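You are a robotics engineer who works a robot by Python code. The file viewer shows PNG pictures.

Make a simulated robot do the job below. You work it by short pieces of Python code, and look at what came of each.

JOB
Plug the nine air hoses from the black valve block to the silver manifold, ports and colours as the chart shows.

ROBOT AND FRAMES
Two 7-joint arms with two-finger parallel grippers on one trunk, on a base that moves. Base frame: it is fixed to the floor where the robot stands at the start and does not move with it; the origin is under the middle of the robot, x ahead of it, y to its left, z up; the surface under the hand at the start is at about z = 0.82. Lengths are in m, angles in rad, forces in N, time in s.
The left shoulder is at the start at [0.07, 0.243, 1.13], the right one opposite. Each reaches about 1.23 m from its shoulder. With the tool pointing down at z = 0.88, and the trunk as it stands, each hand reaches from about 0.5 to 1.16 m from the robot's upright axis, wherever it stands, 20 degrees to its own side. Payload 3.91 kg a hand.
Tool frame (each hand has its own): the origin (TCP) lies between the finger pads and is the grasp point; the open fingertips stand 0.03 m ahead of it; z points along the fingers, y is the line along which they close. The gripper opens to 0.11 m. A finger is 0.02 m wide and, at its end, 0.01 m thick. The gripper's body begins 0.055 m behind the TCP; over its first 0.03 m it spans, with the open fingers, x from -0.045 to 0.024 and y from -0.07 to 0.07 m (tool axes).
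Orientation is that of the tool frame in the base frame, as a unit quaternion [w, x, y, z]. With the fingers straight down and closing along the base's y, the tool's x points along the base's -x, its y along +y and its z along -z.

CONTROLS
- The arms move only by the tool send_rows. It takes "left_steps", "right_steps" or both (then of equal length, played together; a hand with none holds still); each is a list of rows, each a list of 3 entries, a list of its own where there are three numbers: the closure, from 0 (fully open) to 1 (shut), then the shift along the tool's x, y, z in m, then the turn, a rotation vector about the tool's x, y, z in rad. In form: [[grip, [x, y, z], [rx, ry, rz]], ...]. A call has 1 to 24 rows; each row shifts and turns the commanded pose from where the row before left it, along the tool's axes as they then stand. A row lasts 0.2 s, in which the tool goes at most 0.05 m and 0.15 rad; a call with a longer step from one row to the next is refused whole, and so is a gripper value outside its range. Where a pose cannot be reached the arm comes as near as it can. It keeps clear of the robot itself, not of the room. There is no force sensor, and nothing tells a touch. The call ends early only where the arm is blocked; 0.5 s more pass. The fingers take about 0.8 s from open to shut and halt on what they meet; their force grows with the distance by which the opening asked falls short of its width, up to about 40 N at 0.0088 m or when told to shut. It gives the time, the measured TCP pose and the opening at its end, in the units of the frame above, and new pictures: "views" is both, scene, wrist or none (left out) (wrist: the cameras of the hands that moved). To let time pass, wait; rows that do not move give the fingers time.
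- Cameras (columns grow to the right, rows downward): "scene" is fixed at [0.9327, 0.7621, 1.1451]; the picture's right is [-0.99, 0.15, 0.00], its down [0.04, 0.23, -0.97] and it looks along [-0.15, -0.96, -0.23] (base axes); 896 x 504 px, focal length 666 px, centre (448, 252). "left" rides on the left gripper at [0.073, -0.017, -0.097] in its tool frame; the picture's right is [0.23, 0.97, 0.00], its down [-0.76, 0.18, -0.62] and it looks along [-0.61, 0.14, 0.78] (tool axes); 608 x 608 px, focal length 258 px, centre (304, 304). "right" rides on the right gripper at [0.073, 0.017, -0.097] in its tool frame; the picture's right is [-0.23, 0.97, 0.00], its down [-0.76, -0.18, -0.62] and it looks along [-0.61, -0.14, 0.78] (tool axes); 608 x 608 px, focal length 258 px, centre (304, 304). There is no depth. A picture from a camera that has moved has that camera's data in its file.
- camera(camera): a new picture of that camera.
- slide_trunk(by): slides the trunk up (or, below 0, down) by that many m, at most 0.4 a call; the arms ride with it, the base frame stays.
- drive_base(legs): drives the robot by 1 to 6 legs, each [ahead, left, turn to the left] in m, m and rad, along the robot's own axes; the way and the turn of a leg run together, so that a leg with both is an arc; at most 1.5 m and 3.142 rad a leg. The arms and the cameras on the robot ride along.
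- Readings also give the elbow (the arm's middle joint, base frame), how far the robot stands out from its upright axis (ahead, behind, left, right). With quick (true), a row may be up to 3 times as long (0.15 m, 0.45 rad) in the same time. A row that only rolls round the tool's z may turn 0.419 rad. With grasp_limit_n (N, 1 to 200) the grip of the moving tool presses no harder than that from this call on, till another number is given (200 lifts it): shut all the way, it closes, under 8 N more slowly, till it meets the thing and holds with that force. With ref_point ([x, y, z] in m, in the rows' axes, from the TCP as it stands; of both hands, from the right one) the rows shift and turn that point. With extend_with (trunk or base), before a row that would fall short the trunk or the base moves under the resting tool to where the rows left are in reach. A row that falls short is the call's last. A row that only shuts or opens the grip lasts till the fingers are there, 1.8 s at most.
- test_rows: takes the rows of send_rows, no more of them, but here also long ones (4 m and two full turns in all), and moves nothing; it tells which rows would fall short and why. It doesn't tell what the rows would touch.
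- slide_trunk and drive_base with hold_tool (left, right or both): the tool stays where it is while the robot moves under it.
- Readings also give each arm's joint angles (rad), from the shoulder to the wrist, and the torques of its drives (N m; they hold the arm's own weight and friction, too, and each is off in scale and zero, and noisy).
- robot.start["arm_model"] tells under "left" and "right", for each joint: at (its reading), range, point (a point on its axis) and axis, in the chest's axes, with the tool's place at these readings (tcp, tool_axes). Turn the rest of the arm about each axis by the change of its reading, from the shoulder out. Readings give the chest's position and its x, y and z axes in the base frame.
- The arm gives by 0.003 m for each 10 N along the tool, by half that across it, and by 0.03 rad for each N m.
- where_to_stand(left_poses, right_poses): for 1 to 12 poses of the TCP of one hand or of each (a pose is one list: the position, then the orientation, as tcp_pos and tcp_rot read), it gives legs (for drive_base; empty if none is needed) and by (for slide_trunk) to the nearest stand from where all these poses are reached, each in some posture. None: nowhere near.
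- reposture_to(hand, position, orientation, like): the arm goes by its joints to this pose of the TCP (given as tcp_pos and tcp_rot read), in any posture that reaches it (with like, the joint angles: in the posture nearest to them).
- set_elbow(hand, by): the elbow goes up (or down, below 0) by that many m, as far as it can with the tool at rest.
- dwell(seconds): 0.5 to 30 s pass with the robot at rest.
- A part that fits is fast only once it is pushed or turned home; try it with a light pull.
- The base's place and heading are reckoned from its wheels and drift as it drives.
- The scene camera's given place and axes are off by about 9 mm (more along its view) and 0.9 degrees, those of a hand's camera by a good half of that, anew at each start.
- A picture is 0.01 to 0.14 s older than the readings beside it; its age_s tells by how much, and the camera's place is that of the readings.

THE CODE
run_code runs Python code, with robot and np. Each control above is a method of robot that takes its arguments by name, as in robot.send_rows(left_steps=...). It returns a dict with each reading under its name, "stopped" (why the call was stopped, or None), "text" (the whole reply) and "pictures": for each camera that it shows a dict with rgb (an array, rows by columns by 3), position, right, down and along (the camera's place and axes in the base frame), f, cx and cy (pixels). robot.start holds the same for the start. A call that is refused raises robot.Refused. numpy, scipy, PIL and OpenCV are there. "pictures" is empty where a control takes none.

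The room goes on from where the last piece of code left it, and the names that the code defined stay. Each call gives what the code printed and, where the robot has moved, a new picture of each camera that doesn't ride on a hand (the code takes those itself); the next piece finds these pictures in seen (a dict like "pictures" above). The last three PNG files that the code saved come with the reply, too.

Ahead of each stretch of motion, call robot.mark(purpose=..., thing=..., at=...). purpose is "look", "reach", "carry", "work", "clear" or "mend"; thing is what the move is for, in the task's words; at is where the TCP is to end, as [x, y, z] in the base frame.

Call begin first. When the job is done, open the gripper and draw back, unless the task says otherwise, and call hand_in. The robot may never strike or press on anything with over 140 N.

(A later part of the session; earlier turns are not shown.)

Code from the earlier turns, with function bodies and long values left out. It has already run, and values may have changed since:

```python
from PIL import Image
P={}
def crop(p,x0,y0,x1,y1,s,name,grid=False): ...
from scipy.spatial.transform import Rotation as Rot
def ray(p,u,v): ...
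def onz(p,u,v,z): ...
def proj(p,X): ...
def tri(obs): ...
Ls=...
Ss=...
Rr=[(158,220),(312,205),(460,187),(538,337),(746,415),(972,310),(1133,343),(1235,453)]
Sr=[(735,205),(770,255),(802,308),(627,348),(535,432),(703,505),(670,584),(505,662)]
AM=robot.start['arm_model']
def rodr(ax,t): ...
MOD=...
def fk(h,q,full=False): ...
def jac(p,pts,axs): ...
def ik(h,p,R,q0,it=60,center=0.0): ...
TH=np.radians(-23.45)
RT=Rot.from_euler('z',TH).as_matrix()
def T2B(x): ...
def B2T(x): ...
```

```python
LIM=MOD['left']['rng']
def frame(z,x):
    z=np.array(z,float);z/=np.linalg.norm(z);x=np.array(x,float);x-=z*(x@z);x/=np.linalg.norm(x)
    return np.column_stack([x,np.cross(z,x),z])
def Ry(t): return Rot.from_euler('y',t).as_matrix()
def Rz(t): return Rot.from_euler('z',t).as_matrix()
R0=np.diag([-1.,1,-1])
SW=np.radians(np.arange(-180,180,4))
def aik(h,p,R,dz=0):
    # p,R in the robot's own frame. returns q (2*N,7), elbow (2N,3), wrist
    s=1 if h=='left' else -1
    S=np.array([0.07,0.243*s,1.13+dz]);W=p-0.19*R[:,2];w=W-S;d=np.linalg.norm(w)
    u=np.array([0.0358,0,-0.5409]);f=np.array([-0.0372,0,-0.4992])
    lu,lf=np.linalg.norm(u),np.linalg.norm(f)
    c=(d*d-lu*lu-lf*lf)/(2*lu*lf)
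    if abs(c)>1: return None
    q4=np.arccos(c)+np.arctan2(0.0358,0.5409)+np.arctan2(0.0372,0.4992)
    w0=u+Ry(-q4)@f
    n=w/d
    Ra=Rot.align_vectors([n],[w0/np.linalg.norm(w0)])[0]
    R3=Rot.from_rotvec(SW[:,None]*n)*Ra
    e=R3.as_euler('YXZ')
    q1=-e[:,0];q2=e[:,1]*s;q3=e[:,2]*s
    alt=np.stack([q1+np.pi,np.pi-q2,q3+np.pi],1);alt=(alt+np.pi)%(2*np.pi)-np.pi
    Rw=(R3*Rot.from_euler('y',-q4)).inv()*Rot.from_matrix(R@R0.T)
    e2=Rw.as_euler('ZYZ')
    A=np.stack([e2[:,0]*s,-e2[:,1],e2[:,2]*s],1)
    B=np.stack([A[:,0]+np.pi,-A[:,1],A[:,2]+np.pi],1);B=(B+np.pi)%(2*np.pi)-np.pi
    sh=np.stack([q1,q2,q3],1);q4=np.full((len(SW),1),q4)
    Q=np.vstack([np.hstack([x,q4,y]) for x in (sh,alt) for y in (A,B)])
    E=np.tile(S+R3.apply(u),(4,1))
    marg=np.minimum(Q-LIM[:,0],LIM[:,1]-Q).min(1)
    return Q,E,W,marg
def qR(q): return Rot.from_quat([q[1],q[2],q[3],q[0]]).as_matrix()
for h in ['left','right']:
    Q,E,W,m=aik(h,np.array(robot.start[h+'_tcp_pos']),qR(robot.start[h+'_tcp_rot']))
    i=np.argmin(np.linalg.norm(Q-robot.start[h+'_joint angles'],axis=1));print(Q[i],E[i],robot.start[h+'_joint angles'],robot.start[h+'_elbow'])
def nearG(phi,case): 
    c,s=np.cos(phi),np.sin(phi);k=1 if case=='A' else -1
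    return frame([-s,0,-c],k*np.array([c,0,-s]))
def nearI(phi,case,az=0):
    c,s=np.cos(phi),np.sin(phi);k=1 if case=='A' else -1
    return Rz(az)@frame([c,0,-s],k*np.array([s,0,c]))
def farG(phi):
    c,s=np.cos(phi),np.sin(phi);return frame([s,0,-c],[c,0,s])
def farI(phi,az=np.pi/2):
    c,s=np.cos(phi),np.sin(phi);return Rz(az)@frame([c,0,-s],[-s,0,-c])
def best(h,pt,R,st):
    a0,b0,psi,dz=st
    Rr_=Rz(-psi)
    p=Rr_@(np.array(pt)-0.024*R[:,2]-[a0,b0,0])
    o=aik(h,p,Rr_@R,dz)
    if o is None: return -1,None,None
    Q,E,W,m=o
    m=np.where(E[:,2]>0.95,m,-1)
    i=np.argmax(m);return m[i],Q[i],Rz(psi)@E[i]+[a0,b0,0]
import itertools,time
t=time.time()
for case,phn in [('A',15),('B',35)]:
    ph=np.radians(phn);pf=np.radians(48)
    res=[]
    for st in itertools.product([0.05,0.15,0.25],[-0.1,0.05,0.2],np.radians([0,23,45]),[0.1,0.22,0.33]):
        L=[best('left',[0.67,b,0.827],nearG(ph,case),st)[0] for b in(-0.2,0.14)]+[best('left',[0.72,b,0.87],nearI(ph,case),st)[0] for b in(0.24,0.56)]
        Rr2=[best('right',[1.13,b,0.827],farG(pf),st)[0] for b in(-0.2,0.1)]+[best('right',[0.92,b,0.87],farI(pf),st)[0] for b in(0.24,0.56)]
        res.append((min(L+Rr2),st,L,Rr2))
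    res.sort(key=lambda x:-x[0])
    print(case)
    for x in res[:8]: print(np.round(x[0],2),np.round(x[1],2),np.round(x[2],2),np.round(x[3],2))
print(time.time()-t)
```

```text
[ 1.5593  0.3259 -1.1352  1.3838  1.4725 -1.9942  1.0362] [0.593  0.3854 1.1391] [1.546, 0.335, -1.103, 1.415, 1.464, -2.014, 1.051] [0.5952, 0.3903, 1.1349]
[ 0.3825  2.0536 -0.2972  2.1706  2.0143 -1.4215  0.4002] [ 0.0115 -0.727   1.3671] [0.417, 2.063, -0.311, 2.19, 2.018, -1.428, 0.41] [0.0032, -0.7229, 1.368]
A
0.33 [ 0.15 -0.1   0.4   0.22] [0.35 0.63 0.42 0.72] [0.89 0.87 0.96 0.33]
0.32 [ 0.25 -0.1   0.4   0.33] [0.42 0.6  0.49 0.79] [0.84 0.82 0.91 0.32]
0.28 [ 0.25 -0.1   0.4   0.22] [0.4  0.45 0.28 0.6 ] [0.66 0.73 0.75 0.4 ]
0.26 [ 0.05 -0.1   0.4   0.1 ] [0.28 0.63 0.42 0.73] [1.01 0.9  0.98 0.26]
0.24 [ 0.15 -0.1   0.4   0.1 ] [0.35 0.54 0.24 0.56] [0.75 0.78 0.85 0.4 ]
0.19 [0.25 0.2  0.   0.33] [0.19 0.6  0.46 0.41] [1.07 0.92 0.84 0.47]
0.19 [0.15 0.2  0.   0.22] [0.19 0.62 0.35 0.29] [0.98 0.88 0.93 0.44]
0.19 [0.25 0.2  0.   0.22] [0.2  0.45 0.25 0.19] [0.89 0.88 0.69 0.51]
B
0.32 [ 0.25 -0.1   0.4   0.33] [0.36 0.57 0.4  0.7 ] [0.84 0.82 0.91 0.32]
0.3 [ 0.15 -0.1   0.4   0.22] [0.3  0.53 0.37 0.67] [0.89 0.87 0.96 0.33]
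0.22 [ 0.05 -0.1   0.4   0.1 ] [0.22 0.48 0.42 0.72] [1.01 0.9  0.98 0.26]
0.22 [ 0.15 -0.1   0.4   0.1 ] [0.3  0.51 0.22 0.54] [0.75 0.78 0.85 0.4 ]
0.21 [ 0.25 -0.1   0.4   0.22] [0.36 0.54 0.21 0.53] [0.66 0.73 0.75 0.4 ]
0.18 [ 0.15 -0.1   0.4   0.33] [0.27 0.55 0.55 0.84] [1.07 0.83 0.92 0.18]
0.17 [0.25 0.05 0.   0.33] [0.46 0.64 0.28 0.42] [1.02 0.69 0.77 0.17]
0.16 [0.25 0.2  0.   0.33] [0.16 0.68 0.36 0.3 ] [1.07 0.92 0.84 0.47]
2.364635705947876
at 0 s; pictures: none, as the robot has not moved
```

```python
ph=np.radians(15);pf=np.radians(48)
res=[]
for st in itertools.product([0,0.08,0.14,0.2,0.26],[-0.15,-0.07,0,0.07,0.14],np.radians([5,14,23.45,32]),[0.05,0.12,0.2,0.28]):
    L=[best('left',[0.67,b,0.827],nearG(ph,'A'),st)[0] for b in(-0.2,0.14)]+[best('left',[0.72,b,z],nearI(ph,'A'),st)[0] for b,z in((0.24,.87),(0.56,.87),(0.3,1.05))]
    Rr2=[best('right',[1.13,b,0.827],farG(pf),st)[0] for b in(-0.2,0.1)]+[best('right',[0.92,b,z],farI(pf),st)[0] for b,z in((0.24,.87),(0.56,.87),(0.5,1.05))]
    res.append((min(L+Rr2),st,L,Rr2))
res.sort(key=lambda x:-x[0])
for x in res[:14]: print(np.round(x[0],2),np.round(x[1],2),np.round(x[2],2),np.round(x[3],2))
print('no drive')
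for x in res:
    if x[1][0]==0 and x[1][1]==0 and abs(x[1][2]-0.409)<.01: print(np.round(x[0],2),np.round(x[1],2),np.round(x[2],2),np.round(x[3],2))
st=res[0][1]
for h,pt,R in [('left',[0.67,-0.2,.827],nearG(ph,'A')),('left',[0.67,0.14,.827],nearG(ph,'A')),('left',[0.72,0.24,.87],nearI(ph,'A')),('left',[0.72,0.56,.87],nearI(ph,'A')),('right',[1.13,-0.2,.827],farG(pf)),('right',[1.13,0.1,.827],farG(pf)),('right',[0.92,0.24,.87],farI(pf)),('right',[0.92,0.56,.87],farI(pf))]:
    print(h,pt,*best(h,pt,R,st))
r=robot.test_rows(left_steps=[[0,[0.1,-0.2,0.1],[0,0,2.0]]],right_steps=[[0,[-0.2,0.1,0.1],[0,0,-2.0]]])
print(r)
```

```text
0.3 [ 0.2  -0.15  0.56  0.28] [0.34 0.63 0.54 0.9  0.3 ] [0.81 0.81 0.91 0.43 0.67]
0.29 [ 0.14 -0.15  0.56  0.28] [0.29 0.65 0.63 1.   0.4 ] [0.94 0.9  1.03 0.37 0.65]
0.29 [ 0.14 -0.15  0.56  0.2 ] [0.29 0.62 0.5  0.86 0.31] [0.82 0.83 0.93 0.45 0.67]
0.28 [ 0.14 -0.07  0.41  0.28] [0.29 0.64 0.54 0.8  0.28] [0.99 0.93 1.01 0.36 0.61]
0.25 [ 0.14 -0.15  0.56  0.12] [0.28 0.62 0.38 0.76 0.25] [0.73 0.78 0.85 0.5  0.68]
0.25 [ 0.08 -0.07  0.41  0.2 ] [0.25 0.63 0.5  0.77 0.3 ] [1.03 0.94 1.02 0.35 0.59]
0.23 [ 0.08 -0.07  0.41  0.28] [0.24 0.67 0.64 0.9  0.38] [1.15 0.87 0.97 0.23 0.57]
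0.23 [ 0.08 -0.07  0.41  0.12] [0.25 0.64 0.39 0.66 0.23] [0.93 0.89 0.98 0.41 0.6 ]
0.23 [ 0.08 -0.15  0.56  0.2 ] [0.23 0.63 0.6  0.97 0.43] [0.97 0.92 1.07 0.35 0.64]
0.23 [ 0.08 -0.15  0.56  0.12] [0.23 0.61 0.49 0.86 0.37] [0.88 0.86 0.99 0.44 0.65]
0.23 [ 0.08 -0.15  0.56  0.05] [0.23 0.61 0.41 0.79 0.34] [0.82 0.82 0.94 0.48 0.65]
0.22 [ 0.2  -0.07  0.56  0.28] [0.22 0.63 0.51 0.78 0.24] [0.78 0.83 0.8  0.62 0.82]
0.22 [ 0.14 -0.15  0.56  0.05] [0.27 0.6  0.3  0.68 0.22] [0.67 0.74 0.8  0.53 0.68]
0.21 [ 0.26 -0.15  0.56  0.28] [0.38 0.59 0.46 0.82 0.21] [0.68 0.72 0.8  0.46 0.67]
no drive
0.06 [0.   0.   0.41 0.05] [0.06 0.58 0.46 0.64 0.35] [1.01 0.97 1.06 0.52 0.68]
0.05 [0.   0.   0.41 0.12] [0.05 0.58 0.54 0.72 0.38] [1.06 1.02 1.1  0.48 0.68]
0.04 [0.   0.   0.41 0.2 ] [0.04 0.57 0.65 0.83 0.44] [1.11 0.96 1.07 0.41 0.67]
-1 [0.   0.   0.41 0.28] [0.01 0.55 0.78 0.96 0.52] [ 1.08  0.87  1.01 -1.    0.64]
left [0.67, -0.2, 0.827] 0.3410087249573395 [ 0.8806 -0.0604 -1.6978  1.6433  1.1226 -1.6529 -1.9376] [0.5159 0.2536 1.0641]
left [0.67, 0.14, 0.827] 0.6316048420505052 [ 1.2472  0.4005 -1.934   1.7977  1.3625 -1.34   -2.2297] [0.4427 0.5005 1.2354]
left [0.72, 0.24, 0.87] 0.5380915406088391 [ 0.0674  0.5958 -0.7611  1.9752 -0.3118 -0.3935 -2.3255] [0.0289 0.3634 0.9512]
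left [0.72, 0.56, 0.87] 0.903146734517255 [ 0.5004  0.9621 -1.0446  1.6101 -1.8025 -0.1148 -0.3423] [0.0544 0.5479 1.125 ]
right [1.13, -0.2, 0.827] 0.8072382303151207 [ 0.9787  1.0925 -1.6717  1.706   0.1658 -1.02   -1.272 ] [ 0.8297 -0.59    1.2504]
right [1.13, 0.1, 0.827] 0.8056244480417025 [ 1.0919  0.61   -1.6865  1.4038  0.3064 -1.2015 -1.3068] [ 0.8843 -0.34    1.1926]
right [0.92, 0.24, 0.87] 0.9062189812850923 [ 1.0737  0.6719 -1.5982  1.6071  1.1618 -0.5257 -0.0101] [ 0.8835 -0.3735  1.1966]
right [0.92, 0.56, 0.87] 0.4341959574731316 [ 1.1576  0.0328 -1.6008  0.8118  1.5265 -0.5478 -0.3389] [ 0.799  -0.041   1.1914]
{'stopped': None, 'text': 'every row is in reach', 'every row is in reach': '', 'pictures': {}}
at 0 s; pictures: scene
```

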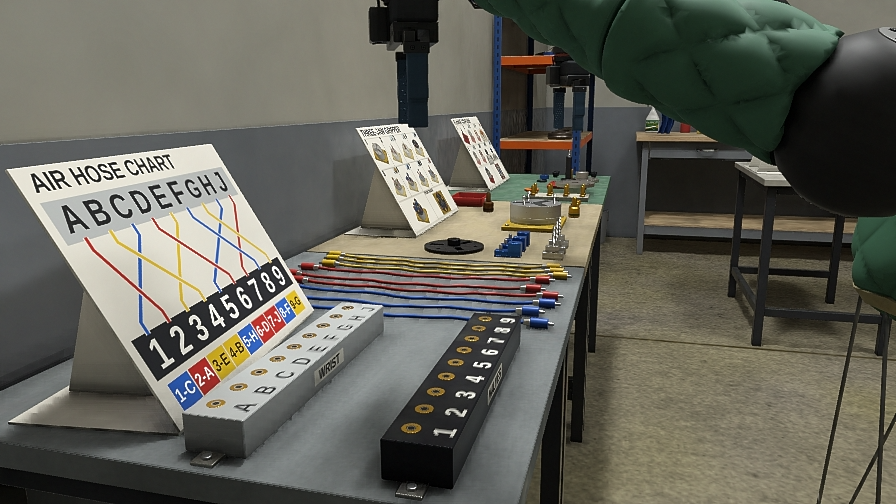

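```python
from scipy.spatial.transform import Slerp
def Rx(t): return Rot.from_euler('x',t).as_matrix()
def mkrows(start,poses,grips):
    p,R=start;rows=[]
    if np.isscalar(grips): grips=[grips]*len(poses)
    for (p2,R2),g in zip(poses,grips):
        rows.append([float(g),[float(x) for x in R.T@(p2-p)],[float(x) for x in Rot.from_matrix(R.T@R2).as_rotvec()]])
        p,R=p2,R2
    return rows
GZ=0.024
def tp(pt,R): return (np.array(pt,float)-GZ*R[:,2],R)
def farC(t,phi,tw=None):
    tw=t if tw is None else tw
    return Ry(t*np.pi/2)@Rx(tw*np.pi/2)@farG(phi)
def nearC(t,phi): return Ry(-t*np.pi/2)@nearG(phi,'A')
print(np.abs(farC(1,pf)-farI(pf)).max(),np.abs(nearC(1,ph)-nearI(ph,'A')).max())
def emu(st,pose):
    a0,b0,psi,dz=st
    return (Rz(-psi)@(pose[0]-[a0,b0,dz]),Rz(-psi)@pose[1])
S0={h:(np.array(robot.start[h+'_tcp_pos']),qR(robot.start[h+'_tcp_rot'])) for h in MOD}
def rollpath(P0,P1,n,sign):
    # from P0 to P1, the roll going the given way round
    rel=P0[1].T@P1[1]
    z=rel[:,2];ax=np.cross([0,0,1],z);an=np.arccos(np.clip(z[2],-1,1));ax=ax/(np.linalg.norm(ax)+1e-12)
    tw=Rot.from_matrix(rodr(ax,an).T@rel).as_rotvec()[2]
    if tw*sign<0: tw+=sign*2*np.pi
    return [(P0[0]+(P1[0]-P0[0])*t,P0[1]@rodr(ax,an*t)@Rz(tw*t)) for t in np.linspace(0,1,n+1)[1:]],tw
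def cyc(b,bv,bm,zc=1.03):
    L=[tp([0.67,b,0.827],nearG(ph,'A'))];R=[tp([1.13,b,0.827],farG(pf))]
    for t in (0.25,0.5,0.75,1):
        L.append(tp([0.67+0.05*t,b,0.827+(zc-0.827)*t],nearC(t,ph)));R.append(tp([1.13-0.21*t*t,b,0.827+(zc-0.827)*t],farC(t,pf)))
    for z in (zc,0.87):
        L.append(tp([0.72,bv,z],nearC(1,ph)));R.append(tp([0.92,bm,z],farC(1,pf)))
    return L,R
def back(b,bv,bm):
    L=[];R=[]
    for t in (0.75,0.5,0.25,0):
        L.append(tp([0.62,b+(bv-b)*t,0.93],nearC(t,ph)));R.append(tp([1.13-0.21*np.sqrt(t),b+(bm-b-0.1)*t,0.95],farC(t,pf)))
    L.append(tp([0.67,b,0.827],nearG(ph,'A')));R.append(tp([1.13,b,0.827],farG(pf)))
    return L,R
for st in [(0.14,-0.07,-TH,0.2),(0.14,-0.07,-TH,0.28),(0.14,-0.15,0.56,0.2),(0.2,-0.15,0.56,0.28)]:
  for h,sg in [('left',1),('left',-1),('right',1),('right',-1)]:
    k=0 if h=='left' else 1
    C=cyc(0.007,0.52,0.56)[k];Bk=back(-0.2,0.52,0.56)[k]
    pre=emu(st,(C[0][0]+[0,0,0.1],C[0][1]))
    path,tw=rollpath(S0[h],pre,4,sg)
    path+= [emu(st,x) for x in C+Bk]
    try: t=robot.test_rows(**{h+'_steps':mkrows(S0[h],path,0.5)})['text']
    except robot.Refused as e: t='refused '+str(e)
    print(np.round(st,2),h,round(tw,2),t[:330])
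```

```text
4.78599439482618e-16 2.220446049250313e-16
[ 0.14 -0.07  0.41  0.2 ] left 3.55 every row is in reach
[ 0.14 -0.07  0.41  0.2 ] left -2.73 left hand would fall short: row 4, 5, 6, 7, 8, 9, 10, 11, 12, 13, 14, 15, 16 (row 4: joint 3, 7 at its end (1 is at the shoulder); short by 0.132 m and 0.663 rad; another posture of the arm reaches the last pose; with extend_with the robot looks for a place from which the rows are in reach)
[ 0.14 -0.07  0.41  0.2 ] right 3.55 right hand would fall short: row 4, 5, 6, 7, 8, 9, 10, 11, 12, 13, 14, 15 (row 4: the arm would meet the robot's body; short by 0.035 m and 0.192 rad; another posture of the arm reaches the last pose; with extend_with the robot looks for a place from which the rows are in reach)
[ 0.14 -0.07  0.41  0.2 ] right -2.73 every row is in reach
[ 0.14 -0.07  0.41  0.28] left 3.55 every row is in reach
[ 0.14 -0.07  0.41  0.28] left -2.73 left hand would fall short: row 3, 4, 5, 6, 7, 8, 9, 10, 11, 12, 13, 14, 15, 16 (row 3: joint 3, 7 at its end (1 is at the shoulder); short by 0.015 m and 0.07 rad; another posture of the arm reaches the last pose; with extend_with the robot looks for a place from which the rows are in reach)
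[ 0.14 -0.07  0.41  0.28] right 3.55 right hand would fall short: row 4, 5, 6, 7, 8, 9, 10, 11, 12, 13, 14, 15 (row 4: the arm would meet the robot's body; short by 0.044 m and 0.227 rad; another posture of the arm reaches the last pose; with extend_with the robot looks for a place from which the rows are in reach)
[ 0.14 -0.07  0.41  0.28] right -2.73 every row is in reach
[ 0.14 -0.15  0.56  0.2 ] left 3.7 every row is in reach
[ 0.14 -0.15  0.56  0.2 ] left -2.58 left hand would fall short: row 4, 5, 6, 7, 8, 9, 10, 11, 12, 13, 14, 15, 16 (row 4: joint 3, 7 at its end (1 is at the shoulder); short by 0.114 m and 0.559 rad; another posture of the arm reaches the last pose; with extend_with the robot looks for a place from which the rows are in reach)
[ 0.14 -0.15  0.56  0.2 ] right 3.7 right hand would fall short: row 4, 5, 6, 7, 8, 9, 10, 11, 12, 13, 14, 15 (row 4: the arm would meet the robot's body; short by 0.036 m and 0.227 rad; another posture of the arm reaches the last pose; with extend_with the robot looks for a place from which the rows are in reach)
[ 0.14 -0.15  0.56  0.2 ] right -2.58 every row is in reach
[ 0.2  -0.15  0.56  0.28] left 3.7 every row is in reach
[ 0.2  -0.15  0.56  0.28] left -2.58 left hand would fall short: row 3, 4, 5, 6, 7, 8, 9, 10, 11, 12, 13, 14, 15, 16 (row 3: joint 3, 7 at its end (1 is at the shoulder); short by 0.009 m and 0.035 rad; another posture of the arm reaches the last pose; with extend_with the robot looks for a place from which the rows are in reach)
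[ 0.2  -0.15  0.56  0.28] right 3.7 right hand would fall short: row 4, 5, 6, 7, 8, 9, 10, 11, 12, 13, 14, 15, 16 (row 4: the arm would meet the robot's body; short by 0.057 m and 0.349 rad; another posture of the arm reaches the last pose; with extend_with the robot looks for a place from which the rows are in reach)
[ 0.2  -0.15  0.56  0.28] right -2.58 every row is in reach
at 0 s; pictures: scene
```

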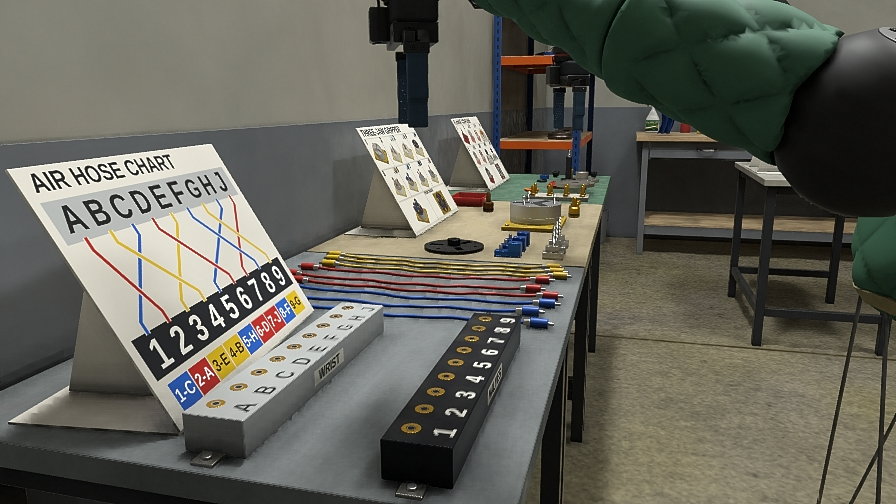

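```python
for st in [(0,0,-TH,0.12),(0.14,-0.07,-TH,0.2),(0.14,-0.07,-TH,0.26)]:
  for (b,bv,bm,b2) in [(0.007,0.52,0.56,-0.2),(-0.2,0.24,0.32,0.1),(0.05,0.56,0.48,-0.13),(0.1,0.40,0.28,-0.1)]:
    kw={}
    for h,sg in [('left',1),('right',-1)]:
        k=0 if h=='left' else 1
        C=cyc(b,bv,bm,1.05)[k];Bk=back(b2,bv,bm)[k]
        pre=emu(st,(C[0][0]+[0,0,0.1],C[0][1]))
        path,tw=rollpath(S0[h],pre,4,sg)
        path+= [emu(st,x) for x in C+Bk]
        kw[h+'_steps']=mkrows(S0[h],path,0.7)
    try: t=robot.test_rows(**kw)['text']
    except robot.Refused as e: t='refused '+str(e)
    print(np.round(st,2),b,bv,bm,t[:330])
```

```text
[0.   0.   0.41 0.12] 0.007 0.52 0.56 every row is in reach
[0.   0.   0.41 0.12] -0.2 0.24 0.32 every row is in reach
[0.   0.   0.41 0.12] 0.05 0.56 0.48 every row is in reach
[0.   0.   0.41 0.12] 0.1 0.4 0.28 every row is in reach
[ 0.14 -0.07  0.41  0.2 ] 0.007 0.52 0.56 every row is in reach
[ 0.14 -0.07  0.41  0.2 ] -0.2 0.24 0.32 every row is in reach
[ 0.14 -0.07  0.41  0.2 ] 0.05 0.56 0.48 every row is in reach
[ 0.14 -0.07  0.41  0.2 ] 0.1 0.4 0.28 every row is in reach
[ 0.14 -0.07  0.41  0.26] 0.007 0.52 0.56 every row is in reach
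[ 0.14 -0.07  0.41  0.26] -0.2 0.24 0.32 every row is in reach
[ 0.14 -0.07  0.41  0.26] 0.05 0.56 0.48 every row is in reach
[ 0.14 -0.07  0.41  0.26] 0.1 0.4 0.28 every row is in reach
at 0 s; pictures: scene
```

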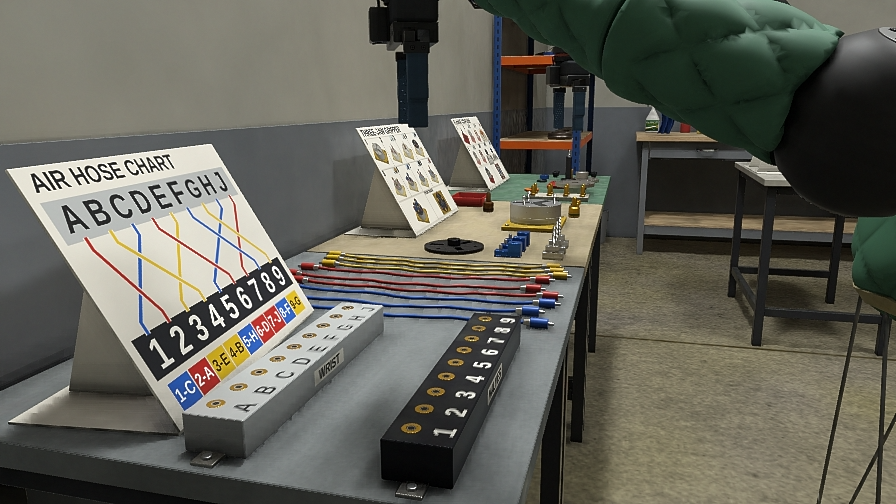

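```python
OBS=[]
last=robot.start
def snap(tag,cams=('left','right','scene')):
    d={'tag':tag,'r':{k:v for k,v in last.items() if k not in('pictures','text','arm_model')}}
    for c in cams: d[c]=robot.camera(camera=c)['pictures'][c]
    OBS.append(d);return d
OBS.append({'tag':'start','r':{k:v for k,v in last.items() if k not in('pictures','text','arm_model')},**P})
def show(d,cams=('left','right'),s=1.6,name='v.png'):
    ims=[Image.fromarray(d[c]['rgb']) for c in cams]
    ims=[im.resize((int(im.width*s),int(im.height*s)),Image.BICUBIC) for im in ims]
    W=sum(i.width for i in ims);H=max(i.height for i in ims);o=Image.new('RGB',(W,H));x=0
    for i in ims:o.paste(i,(x,0));x+=i.width
    o.save(name)
robot.mark(purpose='reach',thing='first red air hose',at=[0.96,-0.11,1.15])
last=robot.drive_base(legs=[[0.10,-0.12,0]]);print(last['text'])
d=snap('driven')
robot.mark(purpose='reach',thing='first red air hose',at=[0.96,-0.11,1.35])
last=robot.slide_trunk(by=0.2);print(last['text'])
d=snap('raised');show(d)
```

```text
time: 2.0
left_tcp_pos: [0.9589, -0.1075, 1.1483]
left_tcp_rot: [-0.001, -0.001, 1.0, 0.001]
left_width: 0.1098
left_joint angles: [1.546, 0.335, -1.105, 1.415, 1.464, -2.016, 1.049]
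left_joint torques: [54.14, 2.16, 18.27, 6.0, -0.32, -0.42, 0.2]
left_elbow: [0.6912, 0.2707, 1.1351]
right_tcp_pos: [0.5848, -0.6802, 1.1168]
right_tcp_rot: [-0.002, 0.001, 1.0, 0.003]
right_width: 0.11
right_joint angles: [0.417, 2.061, -0.312, 2.189, 2.018, -1.428, 0.41]
right_joint torques: [10.58, 38.22, 21.69, -5.75, -0.32, -0.2, -0.05]
right_elbow: [0.1054, -0.8427, 1.368]
trunk travel left (down, up): [-0.575, 0.365]
robot x, y, heading: [0.1, -0.1174, 0.0]
stands out: [0.923, 0.27, 0.481, 0.827]
chest position: [0.111, -0.1236, 1.1297]
chest axes: [[1.0, 0.0014, -0.0086], [-0.0014, 1.0, 0.0046], [0.0086, -0.0046, 1.0]]
time: 5.0
left_tcp_pos: [0.9598, -0.1061, 1.3472]
left_tcp_rot: [0.0, -0.002, 1.0, 0.001]
left_width: 0.1098
left_joint angles: [1.546, 0.337, -1.105, 1.419, 1.466, -2.014, 1.052]
left_joint torques: [53.51, 0.75, 17.93, 5.91, -0.32, -0.45, 0.2]
left_elbow: [0.6956, 0.2712, 1.3323]
right_tcp_pos: [0.5836, -0.6803, 1.3183]
right_tcp_rot: [-0.001, 0.0, 1.0, 0.001]
right_width: 0.11
right_joint angles: [0.421, 2.061, -0.316, 2.192, 2.018, -1.429, 0.412]
right_joint torques: [10.68, 37.15, 20.02, -5.94, -0.44, -0.15, 0.04]
right_elbow: [0.1038, -0.845, 1.5672]
trunk travel left (down, up): [-0.775, 0.165]
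robot x, y, heading: [0.0997, -0.117, 0.0]
stands out: [0.923, 0.27, 0.482, 0.826]
chest position: [0.1118, -0.1224, 1.3288]
chest axes: [[1.0, 0.0017, -0.0081], [-0.0017, 1.0, 0.0036], [0.0081, -0.0036, 1.0]]
at 5 s; pictures: scene, v.png
```

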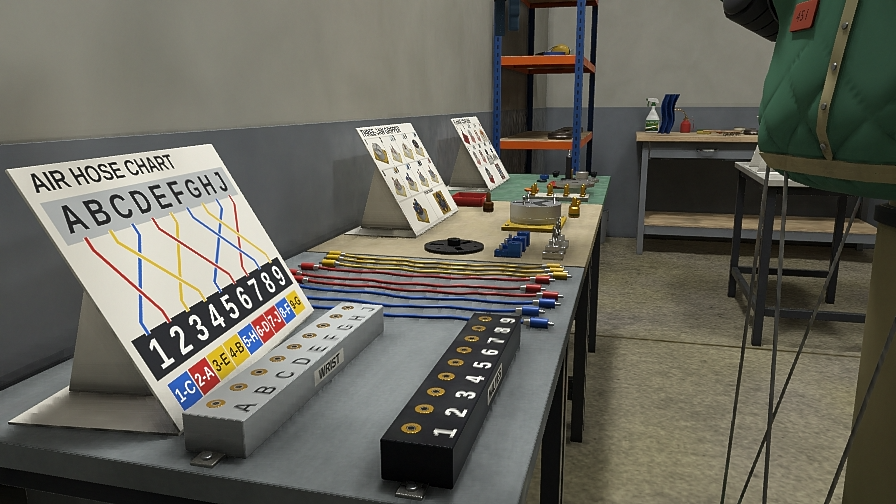

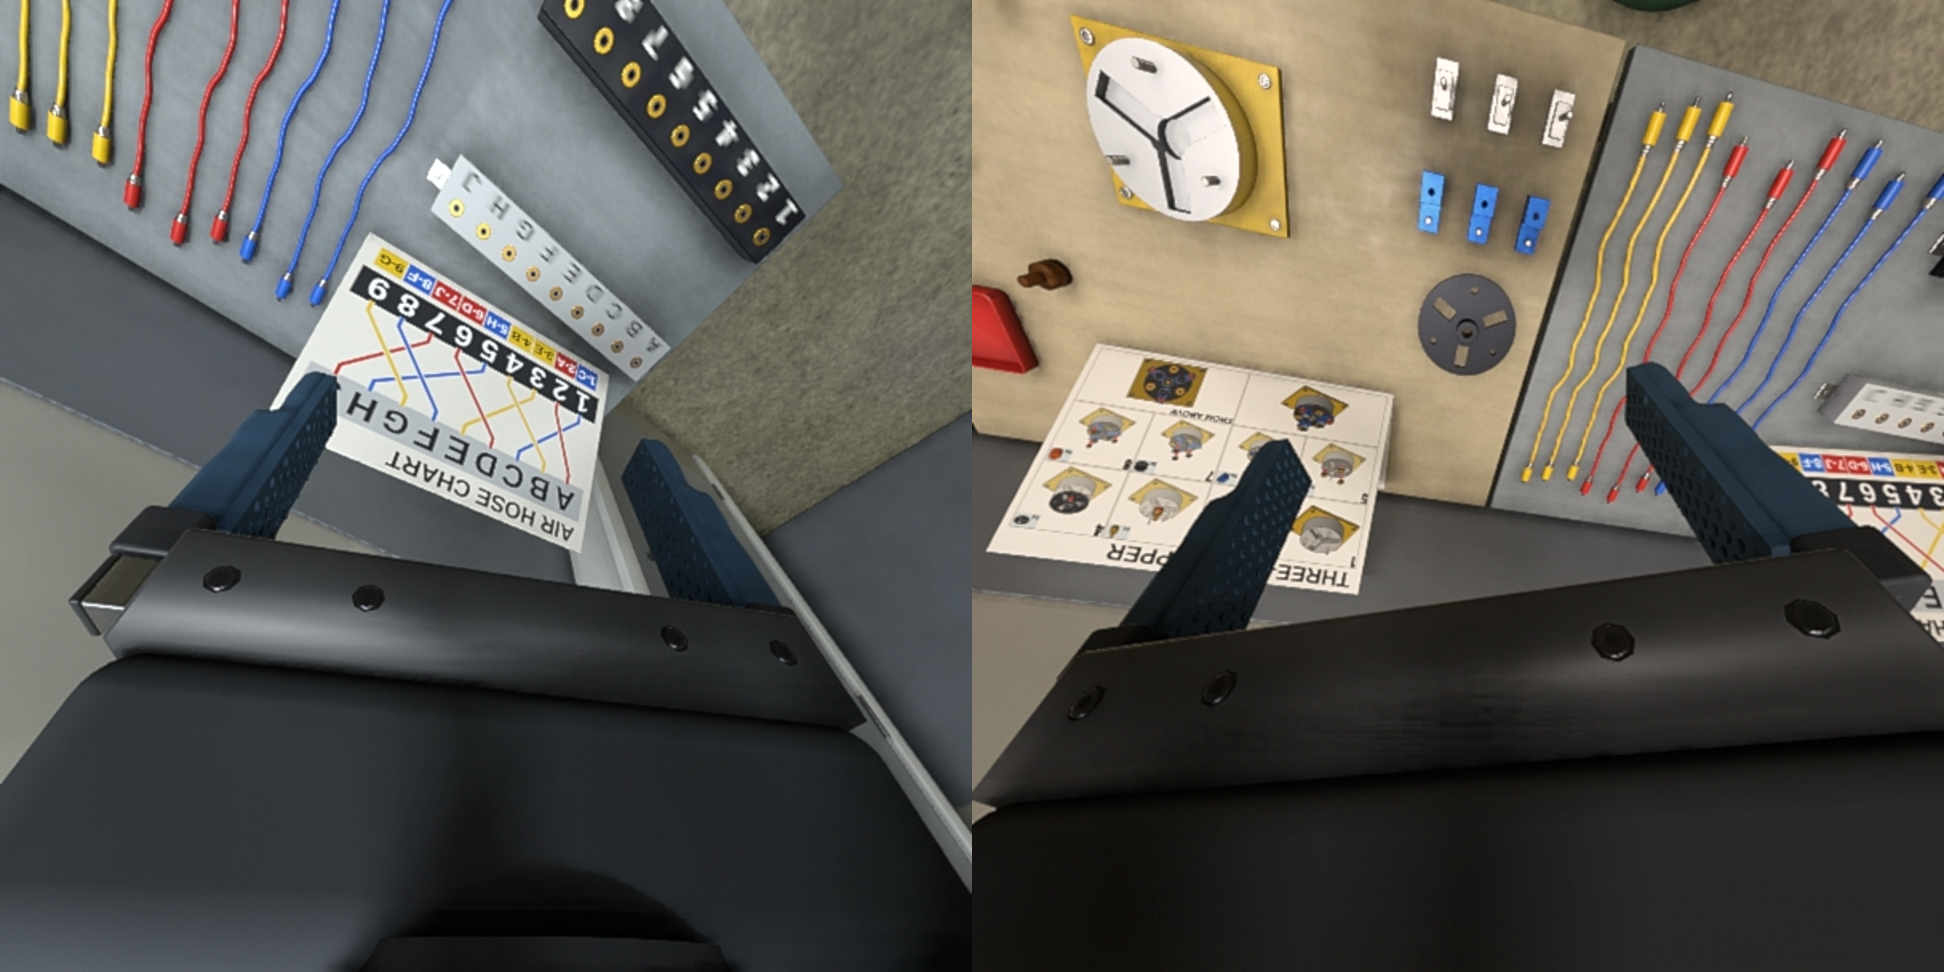

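```python
def meas(h,r=None):
    r=r or last
    return (RT.T@np.array(r[h+'_tcp_pos']),RT.T@qR(r[h+'_tcp_rot']))
CMD={'left':(RT.T@np.array([0.9594,-0.1068,1.348]),RT.T@R0),'right':(RT.T@np.array([0.584,-0.680,1.318]),RT.T@R0)}
GRIP={'left':0.0,'right':0.0}
def w2g(w): return float(np.clip(1-w/0.11,0,1))
def ang(R1,R2): return np.linalg.norm(Rot.from_matrix(R1.T@R2).as_rotvec())
def timed(fs,v=0.045,w=0.135,ease=True,nd=240):
    ts=np.linspace(0,1,nd+1);D={h:[f(t) for t in ts] for h,f in fs.items()}
    c=np.zeros(nd)
    for h in D:
        for i in range(nd):
            c[i]=max(c[i],np.linalg.norm(D[h][i+1][0]-D[h][i][0])/v,ang(D[h][i][1],D[h][i+1][1])/w)
    C=np.r_[0,np.cumsum(c+1e-9)]
    if ease and C[-1]>2:
        n=int(np.ceil(C[-1]+1.1));wts=np.ones(n);wts[0]=0.5;wts[-1]=0.4
    else:
        n=max(1,int(np.ceil(C[-1])));wts=np.ones(n)
    tt=np.interp(np.cumsum(wts)/wts.sum()*C[-1],C,ts);tt[-1]=1
    return {h:[f(t) for t in tt] for h,f in fs.items()},tt
def report():
    for h in CMD:
        m=meas(h);print(' ',h,'gp',m[0]+GZ*m[1][:,2],'err mm',np.round((m[0]-CMD[h][0])*1e3,1),'mrad',np.round(Rot.from_matrix(m[1]@CMD[h][1].T).as_rotvec()*1e3,0),'w',last[h+'_width'],'q',np.round(last[h+'_joint angles'],2),'elb',np.round(B2T(last[h+'_elbow']),2))
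LOG=[]
def play(paths,grips=None,test=True,quiet=False,**kw):
    global last
    grips=grips or {}
    n=len(next(iter(paths.values())))
    G={h:(list(grips[h]) if h in grips and not np.isscalar(grips[h]) else [grips.get(h,GRIP[h])]*n) for h in paths}
    k=int(np.ceil(n/24));edges=np.linspace(0,n,k+1).round().astype(int)
    for i0,i1 in zip(edges[:-1],edges[1:]):
        a={h+'_steps':mkrows(CMD[h],paths[h][i0:i1],G[h][i0:i1]) for h in paths}
        if test:
            t=robot.test_rows(**a)['text']
            if 'every row is in reach' not in t: raise RuntimeError(t)
        last=robot.send_rows(**a,**kw)
        for h in paths: CMD[h]=paths[h][i1-1];GRIP[h]=G[h][i1-1]
        LOG.append(({h:CMD[h] for h in CMD},{k:v for k,v in last.items() if k!='pictures'}))
        if last['stopped']:
            print(last['text']);report();raise RuntimeError('stopped: '+str(last['stopped']))
    if not quiet: print('t',last['time'],'rows',n);report()
def snap(tag,cams=('left','right','scene')):
    d={'tag':tag,'r':{k:v for k,v in last.items() if k not in('pictures','text','arm_model')},'cmd':dict(CMD)}
    for c in cams: d[c]=robot.camera(camera=c)['pictures'][c]
    OBS.append(d);return d
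def rollf(P0,P1,sign):
    rel=P0[1].T@P1[1]
    z=rel[:,2];ax=np.cross([0,0,1],z);an=np.arccos(np.clip(z[2],-1,1));ax=ax/(np.linalg.norm(ax)+1e-12)
    tw=Rot.from_matrix(rodr(ax,an).T@rel).as_rotvec()[2]
    if tw*sign<0: tw+=sign*2*np.pi
    return lambda t:(P0[0]+(P1[0]-P0[0])*t,P0[1]@rodr(ax,an*t)@Rz(tw*t))
def mark(purpose,thing,pose): robot.mark(purpose=purpose,thing=thing,at=[float(x) for x in T2B(pose[0])])
PL=tp([0.657,0.005,0.92],nearG(ph,'A'));PR=tp([1.10,0.008,0.92],farG(pf))
fL=rollf(CMD['left'],PL,1);fR=rollf(CMD['right'],PR,-1)
paths,tt=timed({'left':fL,'right':fR},w=0.145)
print(len(tt))
n1=15
mark('reach','first red air hose',PL)
play({h:paths[h][:n1] for h in paths},{h:np.linspace(0,0.45,n1) for h in paths})
d=snap('mid1');show(d)
```

```text
26
t 9.4 rows 15
  left gp [0.7661 0.124  1.0919] err mm [-1.8  2.5  3.3] mrad [4. 0. 2.] w 0.0612 q [ 1.48  0.38 -1.5   1.86  1.62 -1.7  -0.58] elb [0.51 0.54 1.28]
  right gp [ 0.9752 -0.1587  1.0765] err mm [-2.9 -0.   2.2] mrad [7. 5. 0.] w 0.0611 q [-0.72  2.28  0.35  2.12  1.17 -0.84 -0.32] elb [ 0.71 -0.52  1.58]
at 9 s; pictures: scene, v.png
```

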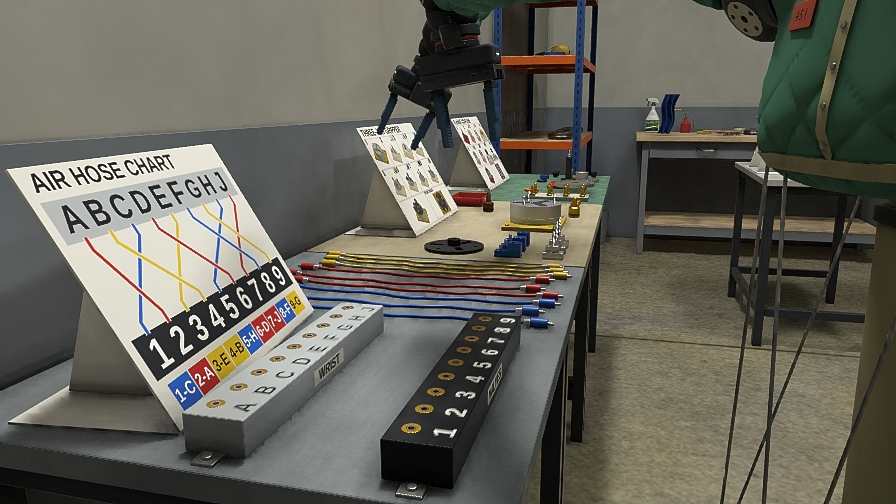

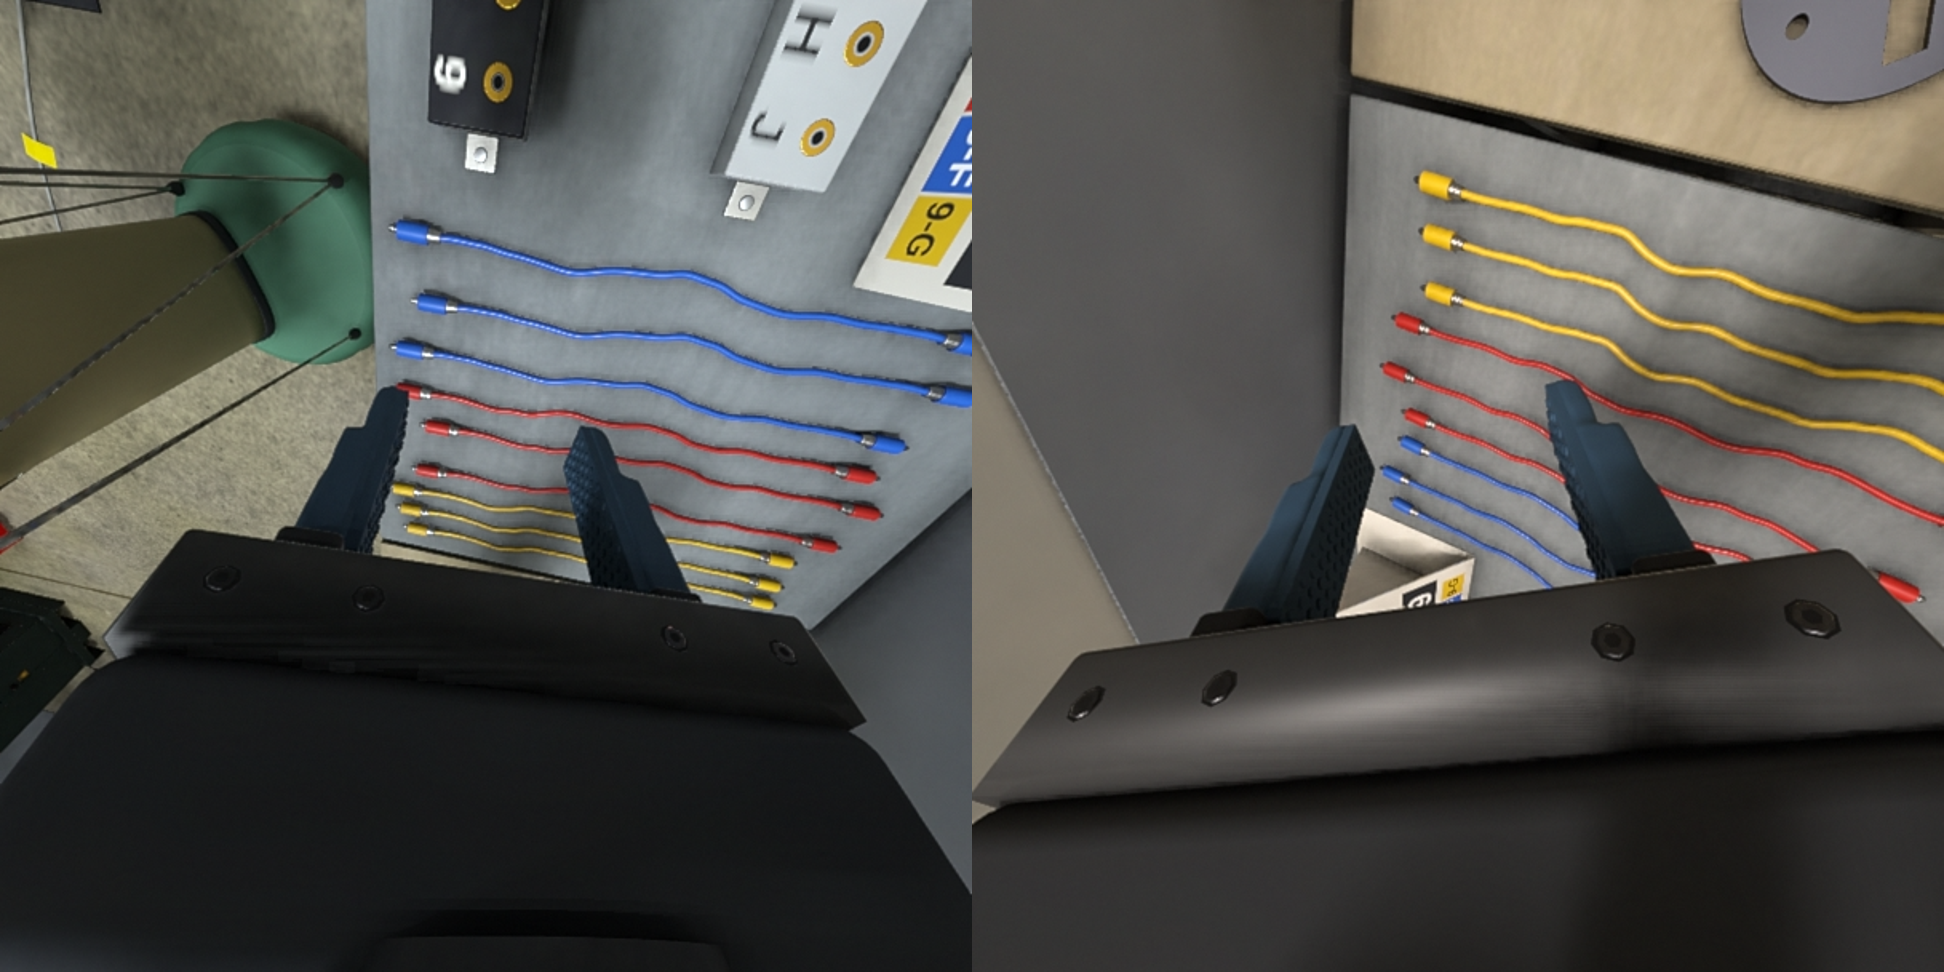

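```python
n2=len(tt)-n1
play({h:paths[h][n1:] for h in paths},{h:np.linspace(0.48,w2g(0.028),n2) for h in paths})
d=snap('pre1');show(d)
```

```text
Traceback (most recent call last):
  File "code11", line 3, in <module>
    play({h:paths[h][n1:] for h in paths},{h:np.linspace(0.48,w2g(0.028),n2) for h in paths})
    ~~~~^^^^^^^^^^^^^^^^^^^^^^^^^^^^^^^^^^^^^^^^^^^^^^^^^^^^^^^^^^^^^^^^^^^^^^^^^^^^^^^^^^^^^
  File "code10", line 36, in play
    if 'every row is in reach' not in t: raise RuntimeError(t)
                                         ^^^^^^^^^^^^^^^^^^^^^
RuntimeError: right hand would fall short: row 9, 10, 11 (row 9: joint 1, 2 at its end (1 is at the shoulder); short by 0.022 m and 0.105 rad; another posture of the arm reaches the last pose; with extend_with the robot looks for a place from which the rows are in reach)
at 9 s; pictures: scene
```

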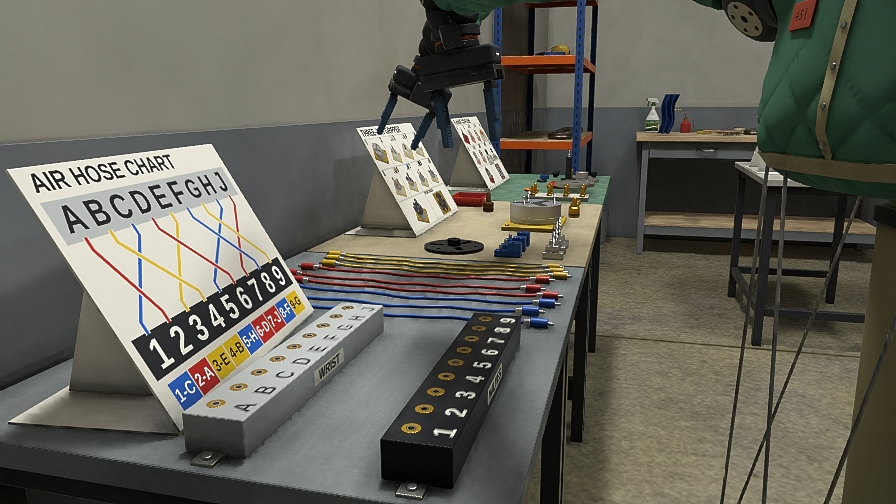

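```python
def base_now(r=None):
    r=r or last
    x,y,hd=r['robot x, y, heading'];return np.array([x,y,0]),hd,r['chest position'][2]-1.129
def fkT(h,q,r=None):
    r=r or last
    c=np.array(r['chest position']);A=np.array(r['chest axes']).T
    p,R,pts,axs=fk(h,q,True)
    return RT.T@(c+A@p),RT.T@A@R,(RT.T@(c[:,None]+A@pts.T)).T
def sols(h,pose):
    o,hd,dz=base_now()
    return aik(h,Rz(-hd)@(RT@pose[0]-o),Rz(-hd)@RT@pose[1],dz)
q0=np.array(last['right_joint angles']);print(q0)
for gp in [(1.0,-0.14,1.03),(1.04,-0.08,1.0),(1.08,-0.02,0.97),(1.1,0.008,0.95)]:
    pose=tp(gp,farG(pf));Q,E,W,m=sols('right',pose)
    for i in np.where((m>0.35)&(Q[:,1]<1.5))[0][::3]:
        X=np.array([fkT('right',q0+(Q[i]-q0)*t)[0] for t in np.linspace(0,1,21)])
        u=(X[-1]-X[0]);u/=np.linalg.norm(u);dev=np.linalg.norm(np.cross(X-X[0],u),axis=1).max()
        print(gp,np.round(Q[i],2),'m%.2f dev %.3f'%(m[i],dev),np.round(X.min(0),2),np.round(X.max(0),2))
```

```text
[-0.724  2.276  0.346  2.117  1.171 -0.838 -0.325]
(1.0, -0.14, 1.03) [ 1.81  1.1  -2.19  2.11  0.54 -1.19 -1.36] m0.37 dev 0.303 [ 0.94 -0.47  0.97] [ 0.99 -0.14  1.15]
(1.0, -0.14, 1.03) [ 1.42  1.17 -1.73  2.11  0.5  -1.28 -1.53] m0.40 dev 0.290 [ 0.96 -0.45  1.  ] [ 0.99 -0.14  1.15]
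(1.0, -0.14, 1.03) [ 0.99  1.15 -1.21  2.11  0.45 -1.37 -1.7 ] m0.40 dev 0.264 [ 0.96 -0.43  1.02] [ 0.99 -0.14  1.14]
(1.0, -0.14, 1.03) [ 0.66  1.05 -0.8   2.11  0.39 -1.45 -1.88] m0.40 dev 0.242 [ 0.96 -0.4   1.03] [ 0.99 -0.14  1.14]
(1.0, -0.14, 1.03) [ 0.46  0.91 -0.52  2.11  0.31 -1.51 -2.06] m0.40 dev 0.231 [ 0.96 -0.39  1.03] [ 0.99 -0.14  1.14]
(1.0, -0.14, 1.03) [ 0.36  0.76 -0.33  2.11  0.23 -1.56 -2.24] m0.40 dev 0.227 [ 0.96 -0.39  1.03] [ 0.99 -0.14  1.14]
(1.0, -0.14, 1.03) [ 0.3   0.59 -0.18  2.11  0.13 -1.6  -2.42] m0.40 dev 0.228 [ 0.96 -0.39  1.02] [ 1.   -0.14  1.14]
(1.0, -0.14, 1.03) [ 0.28  0.41 -0.05  2.11  0.04 -1.61 -2.61] m0.39 dev 0.231 [ 0.96 -0.39  1.02] [ 1.   -0.14  1.14]
(1.04, -0.08, 1.0) [ 1.74  0.95 -2.16  1.97  0.55 -1.16 -1.31] m0.40 dev 0.292 [ 0.96 -0.47  0.93] [ 1.03 -0.08  1.14]
(1.04, -0.08, 1.0) [ 1.46  1.02 -1.8   1.97  0.51 -1.26 -1.48] m0.55 dev 0.285 [ 0.96 -0.47  0.95] [ 1.03 -0.08  1.14]
(1.04, -0.08, 1.0) [ 1.14  1.02 -1.4   1.97  0.44 -1.34 -1.64] m0.55 dev 0.272 [ 0.96 -0.45  0.97] [ 1.03 -0.08  1.14]
(1.04, -0.08, 1.0) [ 0.85  0.96 -1.04  1.97  0.37 -1.41 -1.81] m0.55 dev 0.260 [ 0.96 -0.44  0.98] [ 1.03 -0.08  1.14]
(1.04, -0.08, 1.0) [ 0.64  0.86 -0.74  1.97  0.29 -1.47 -1.98] m0.54 dev 0.251 [ 0.96 -0.42  0.99] [ 1.03 -0.08  1.14]
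(1.04, -0.08, 1.0) [ 0.5   0.72 -0.52  1.97  0.2  -1.51 -2.16] m0.50 dev 0.248 [ 0.96 -0.41  0.99] [ 1.03 -0.08  1.14]
(1.04, -0.08, 1.0) [ 0.41  0.57 -0.34  1.97  0.1  -1.54 -2.34] m0.47 dev 0.248 [ 0.96 -0.41  0.98] [ 1.03 -0.08  1.14]
(1.04, -0.08, 1.0) [ 0.36  0.41 -0.19  1.97 -0.   -1.55 -2.52] m0.46 dev 0.250 [ 0.96 -0.41  0.98] [ 1.03 -0.08  1.14]
(1.08, -0.02, 0.97) [ 1.68  0.8  -2.15  1.81  0.58 -1.12 -1.28] m0.41 dev 0.308 [ 0.96 -0.48  0.88] [ 1.07 -0.02  1.13]
(1.08, -0.02, 0.97) [ 1.47  0.87 -1.86  1.81  0.52 -1.21 -1.44] m0.71 dev 0.305 [ 0.96 -0.48  0.9 ] [ 1.07 -0.02  1.14]
(1.08, -0.02, 0.97) [ 1.22  0.89 -1.53  1.81  0.45 -1.29 -1.6 ] m0.71 dev 0.298 [ 0.96 -0.47  0.92] [ 1.07 -0.02  1.14]
(1.08, -0.02, 0.97) [ 0.98  0.86 -1.2   1.81  0.37 -1.36 -1.76] m0.65 dev 0.291 [ 0.96 -0.46  0.94] [ 1.07 -0.02  1.14]
(1.08, -0.02, 0.97) [ 0.78  0.78 -0.92  1.81  0.28 -1.41 -1.92] m0.60 dev 0.285 [ 0.96 -0.45  0.94] [ 1.07 -0.02  1.14]
(1.08, -0.02, 0.97) [ 0.63  0.67 -0.68  1.81  0.18 -1.45 -2.09] m0.56 dev 0.282 [ 0.96 -0.44  0.94] [ 1.07 -0.02  1.14]
(1.08, -0.02, 0.97) [ 0.52  0.54 -0.48  1.81  0.07 -1.47 -2.26] m0.54 dev 0.282 [ 0.96 -0.44  0.94] [ 1.07 -0.02  1.14]
(1.08, -0.02, 0.97) [ 0.46  0.39 -0.31  1.81 -0.03 -1.48 -2.43] m0.53 dev 0.283 [ 0.96 -0.44  0.94] [ 1.07 -0.02  1.14]
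(1.08, -0.02, 0.97) [ 0.42  0.24 -0.16  1.81 -0.14 -1.46 -2.6 ] m0.40 dev 0.286 [ 0.96 -0.44  0.94] [ 1.08 -0.02  1.15]
(1.1, 0.008, 0.95) [ 1.68  0.72 -2.2   1.72  0.6  -1.07 -1.24] m0.37 dev 0.326 [ 0.96 -0.49  0.84] [1.09 0.01 1.13]
(1.1, 0.008, 0.95) [ 1.5   0.79 -1.93  1.72  0.54 -1.16 -1.4 ] m0.64 dev 0.323 [ 0.96 -0.49  0.87] [1.09 0.01 1.13]
(1.1, 0.008, 0.95) [ 1.28  0.82 -1.63  1.72  0.46 -1.24 -1.55] m0.76 dev 0.319 [ 0.96 -0.49  0.89] [1.09 0.01 1.14]
(1.1, 0.008, 0.95) [ 1.06  0.81 -1.32  1.72  0.38 -1.31 -1.71] m0.70 dev 0.313 [ 0.96 -0.48  0.91] [1.09 0.01 1.14]
(1.1, 0.008, 0.95) [ 0.86  0.75 -1.04  1.72  0.29 -1.36 -1.87] m0.64 dev 0.309 [ 0.96 -0.47  0.91] [1.09 0.01 1.14]
(1.1, 0.008, 0.95) [ 0.71  0.66 -0.79  1.72  0.19 -1.4  -2.03] m0.60 dev 0.306 [ 0.96 -0.46  0.92] [1.09 0.01 1.14]
(1.1, 0.008, 0.95) [ 0.59  0.54 -0.58  1.72  0.08 -1.43 -2.19] m0.58 dev 0.304 [ 0.96 -0.46  0.92] [1.09 0.01 1.14]
(1.1, 0.008, 0.95) [ 0.51  0.4  -0.4   1.72 -0.02 -1.43 -2.36] m0.58 dev 0.305 [ 0.96 -0.45  0.92] [1.09 0.01 1.14]
(1.1, 0.008, 0.95) [ 0.46  0.26 -0.24  1.72 -0.13 -1.42 -2.53] m0.48 dev 0.308 [ 0.96 -0.45  0.92] [1.1  0.01 1.15]
at 9 s; pictures: none, as the robot has not moved
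```

```python
p=OBS[2]['right']
c=lambda u,v:((u-972)/1.6,v/1.6)
print('chart2 bottom',B2T(onz(p,*c(1393,395),0.82)),B2T(onz(p,*c(1097,344),0.82)))
print('chart2 top',B2T(onz(p,*c(1360,594),1.07)),B2T(onz(p,*c(987,551),1.07)))
print('table back',B2T(onz(p,*c(1490,505),0.82)))
for gp in [(0.98,-0.16,1.06),(1.0,-0.18,1.04),(1.0,-0.14,1.03)]:
    pose=tp(gp,farG(pf));Q,E,W,m=sols('right',pose)
    i=np.argmin(np.linalg.norm(Q-[0.8,1.1,-1.0,2.11,0.4,-1.4,-1.8],axis=1))
    print(gp,Q[i],m[i])
    for t in np.linspace(0,1,9):
        p_,R_,pts=fkT('right',q0+(Q[i]-q0)*t);print('   ',np.round(p_+0.03*R_[:,2],2),np.round(pts[5],2),np.round(pts[3],2))
```

```text
chart2 bottom [ 1.0342 -0.4516  0.82  ] [ 1.0305 -0.8778  0.82  ]
chart2 top [ 1.205 -0.451  1.07 ] [ 1.2006 -0.8983  1.07  ]
table back [ 1.2287 -0.2511  0.82  ]
(0.98, -0.16, 1.06) [ 0.844   1.1784 -1.0038  2.1802  0.475  -1.4247 -1.7726] 0.33306843681395293
    [ 0.97 -0.16  1.08] [ 0.87 -0.16  1.27] [ 0.71 -0.52  1.58]
    [ 1.   -0.26  1.11] [ 0.88 -0.25  1.3 ] [ 0.65 -0.6   1.57]
    [ 1.   -0.35  1.12] [ 0.87 -0.32  1.3 ] [ 0.6  -0.67  1.53]
    [ 0.99 -0.4   1.11] [ 0.86 -0.36  1.28] [ 0.56 -0.71  1.47]
    [ 0.98 -0.41  1.08] [ 0.85 -0.37  1.25] [ 0.55 -0.74  1.4 ]
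    [ 0.98 -0.39  1.05] [ 0.84 -0.35  1.22] [ 0.55 -0.74  1.33]
    [ 0.98 -0.33  1.03] [ 0.84 -0.31  1.2 ] [ 0.58 -0.72  1.27]
    [ 0.99 -0.25  1.03] [ 0.84 -0.24  1.19] [ 0.62 -0.69  1.22]
    [ 0.99 -0.16  1.05] [ 0.83 -0.16  1.2 ] [ 0.67 -0.63  1.19]
(1.0, -0.18, 1.04) [ 0.8054  1.1987 -0.9921  2.1331  0.4635 -1.3517 -1.7879] 0.3801312042226299
    [ 0.97 -0.16  1.08] [ 0.87 -0.16  1.27] [ 0.71 -0.52  1.58]
    [ 1.   -0.26  1.11] [ 0.88 -0.25  1.3 ] [ 0.65 -0.6   1.57]
    [ 1.01 -0.35  1.12] [ 0.87 -0.32  1.3 ] [ 0.6  -0.66  1.53]
    [ 1.   -0.4   1.11] [ 0.87 -0.36  1.28] [ 0.57 -0.71  1.48]
    [ 0.99 -0.42  1.08] [ 0.86 -0.38  1.25] [ 0.55 -0.74  1.41]
    [ 0.99 -0.4   1.05] [ 0.85 -0.37  1.22] [ 0.55 -0.74  1.34]
    [ 1.   -0.35  1.03] [ 0.85 -0.32  1.19] [ 0.57 -0.73  1.27]
    [ 1.01 -0.27  1.02] [ 0.85 -0.26  1.18] [ 0.61 -0.69  1.22]
    [ 1.01 -0.18  1.03] [ 0.85 -0.18  1.18] [ 0.66 -0.64  1.19]
(1.0, -0.14, 1.03) [ 0.7516  1.0916 -0.9223  2.1105  0.4122 -1.4242 -1.8202] 0.4027533896355413
    [ 0.97 -0.16  1.08] [ 0.87 -0.16  1.27] [ 0.71 -0.52  1.58]
    [ 1.   -0.27  1.11] [ 0.88 -0.25  1.29] [ 0.65 -0.61  1.56]
    [ 1.01 -0.35  1.12] [ 0.88 -0.32  1.29] [ 0.6  -0.67  1.52]
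    [ 1.  -0.4  1.1] [ 0.87 -0.36  1.27] [ 0.57 -0.72  1.46]
    [ 1.   -0.42  1.07] [ 0.86 -0.38  1.23] [ 0.55 -0.74  1.38]
    [ 1.   -0.39  1.03] [ 0.86 -0.35  1.2 ] [ 0.56 -0.74  1.3 ]
    [ 1.   -0.33  1.01] [ 0.86 -0.3   1.17] [ 0.58 -0.72  1.23]
    [ 1.01 -0.24  1.  ] [ 0.86 -0.23  1.16] [ 0.62 -0.67  1.18]
    [ 1.01 -0.14  1.02] [ 0.85 -0.14  1.17] [ 0.68 -0.61  1.14]
at 9 s; pictures: none, as the robot has not moved
```

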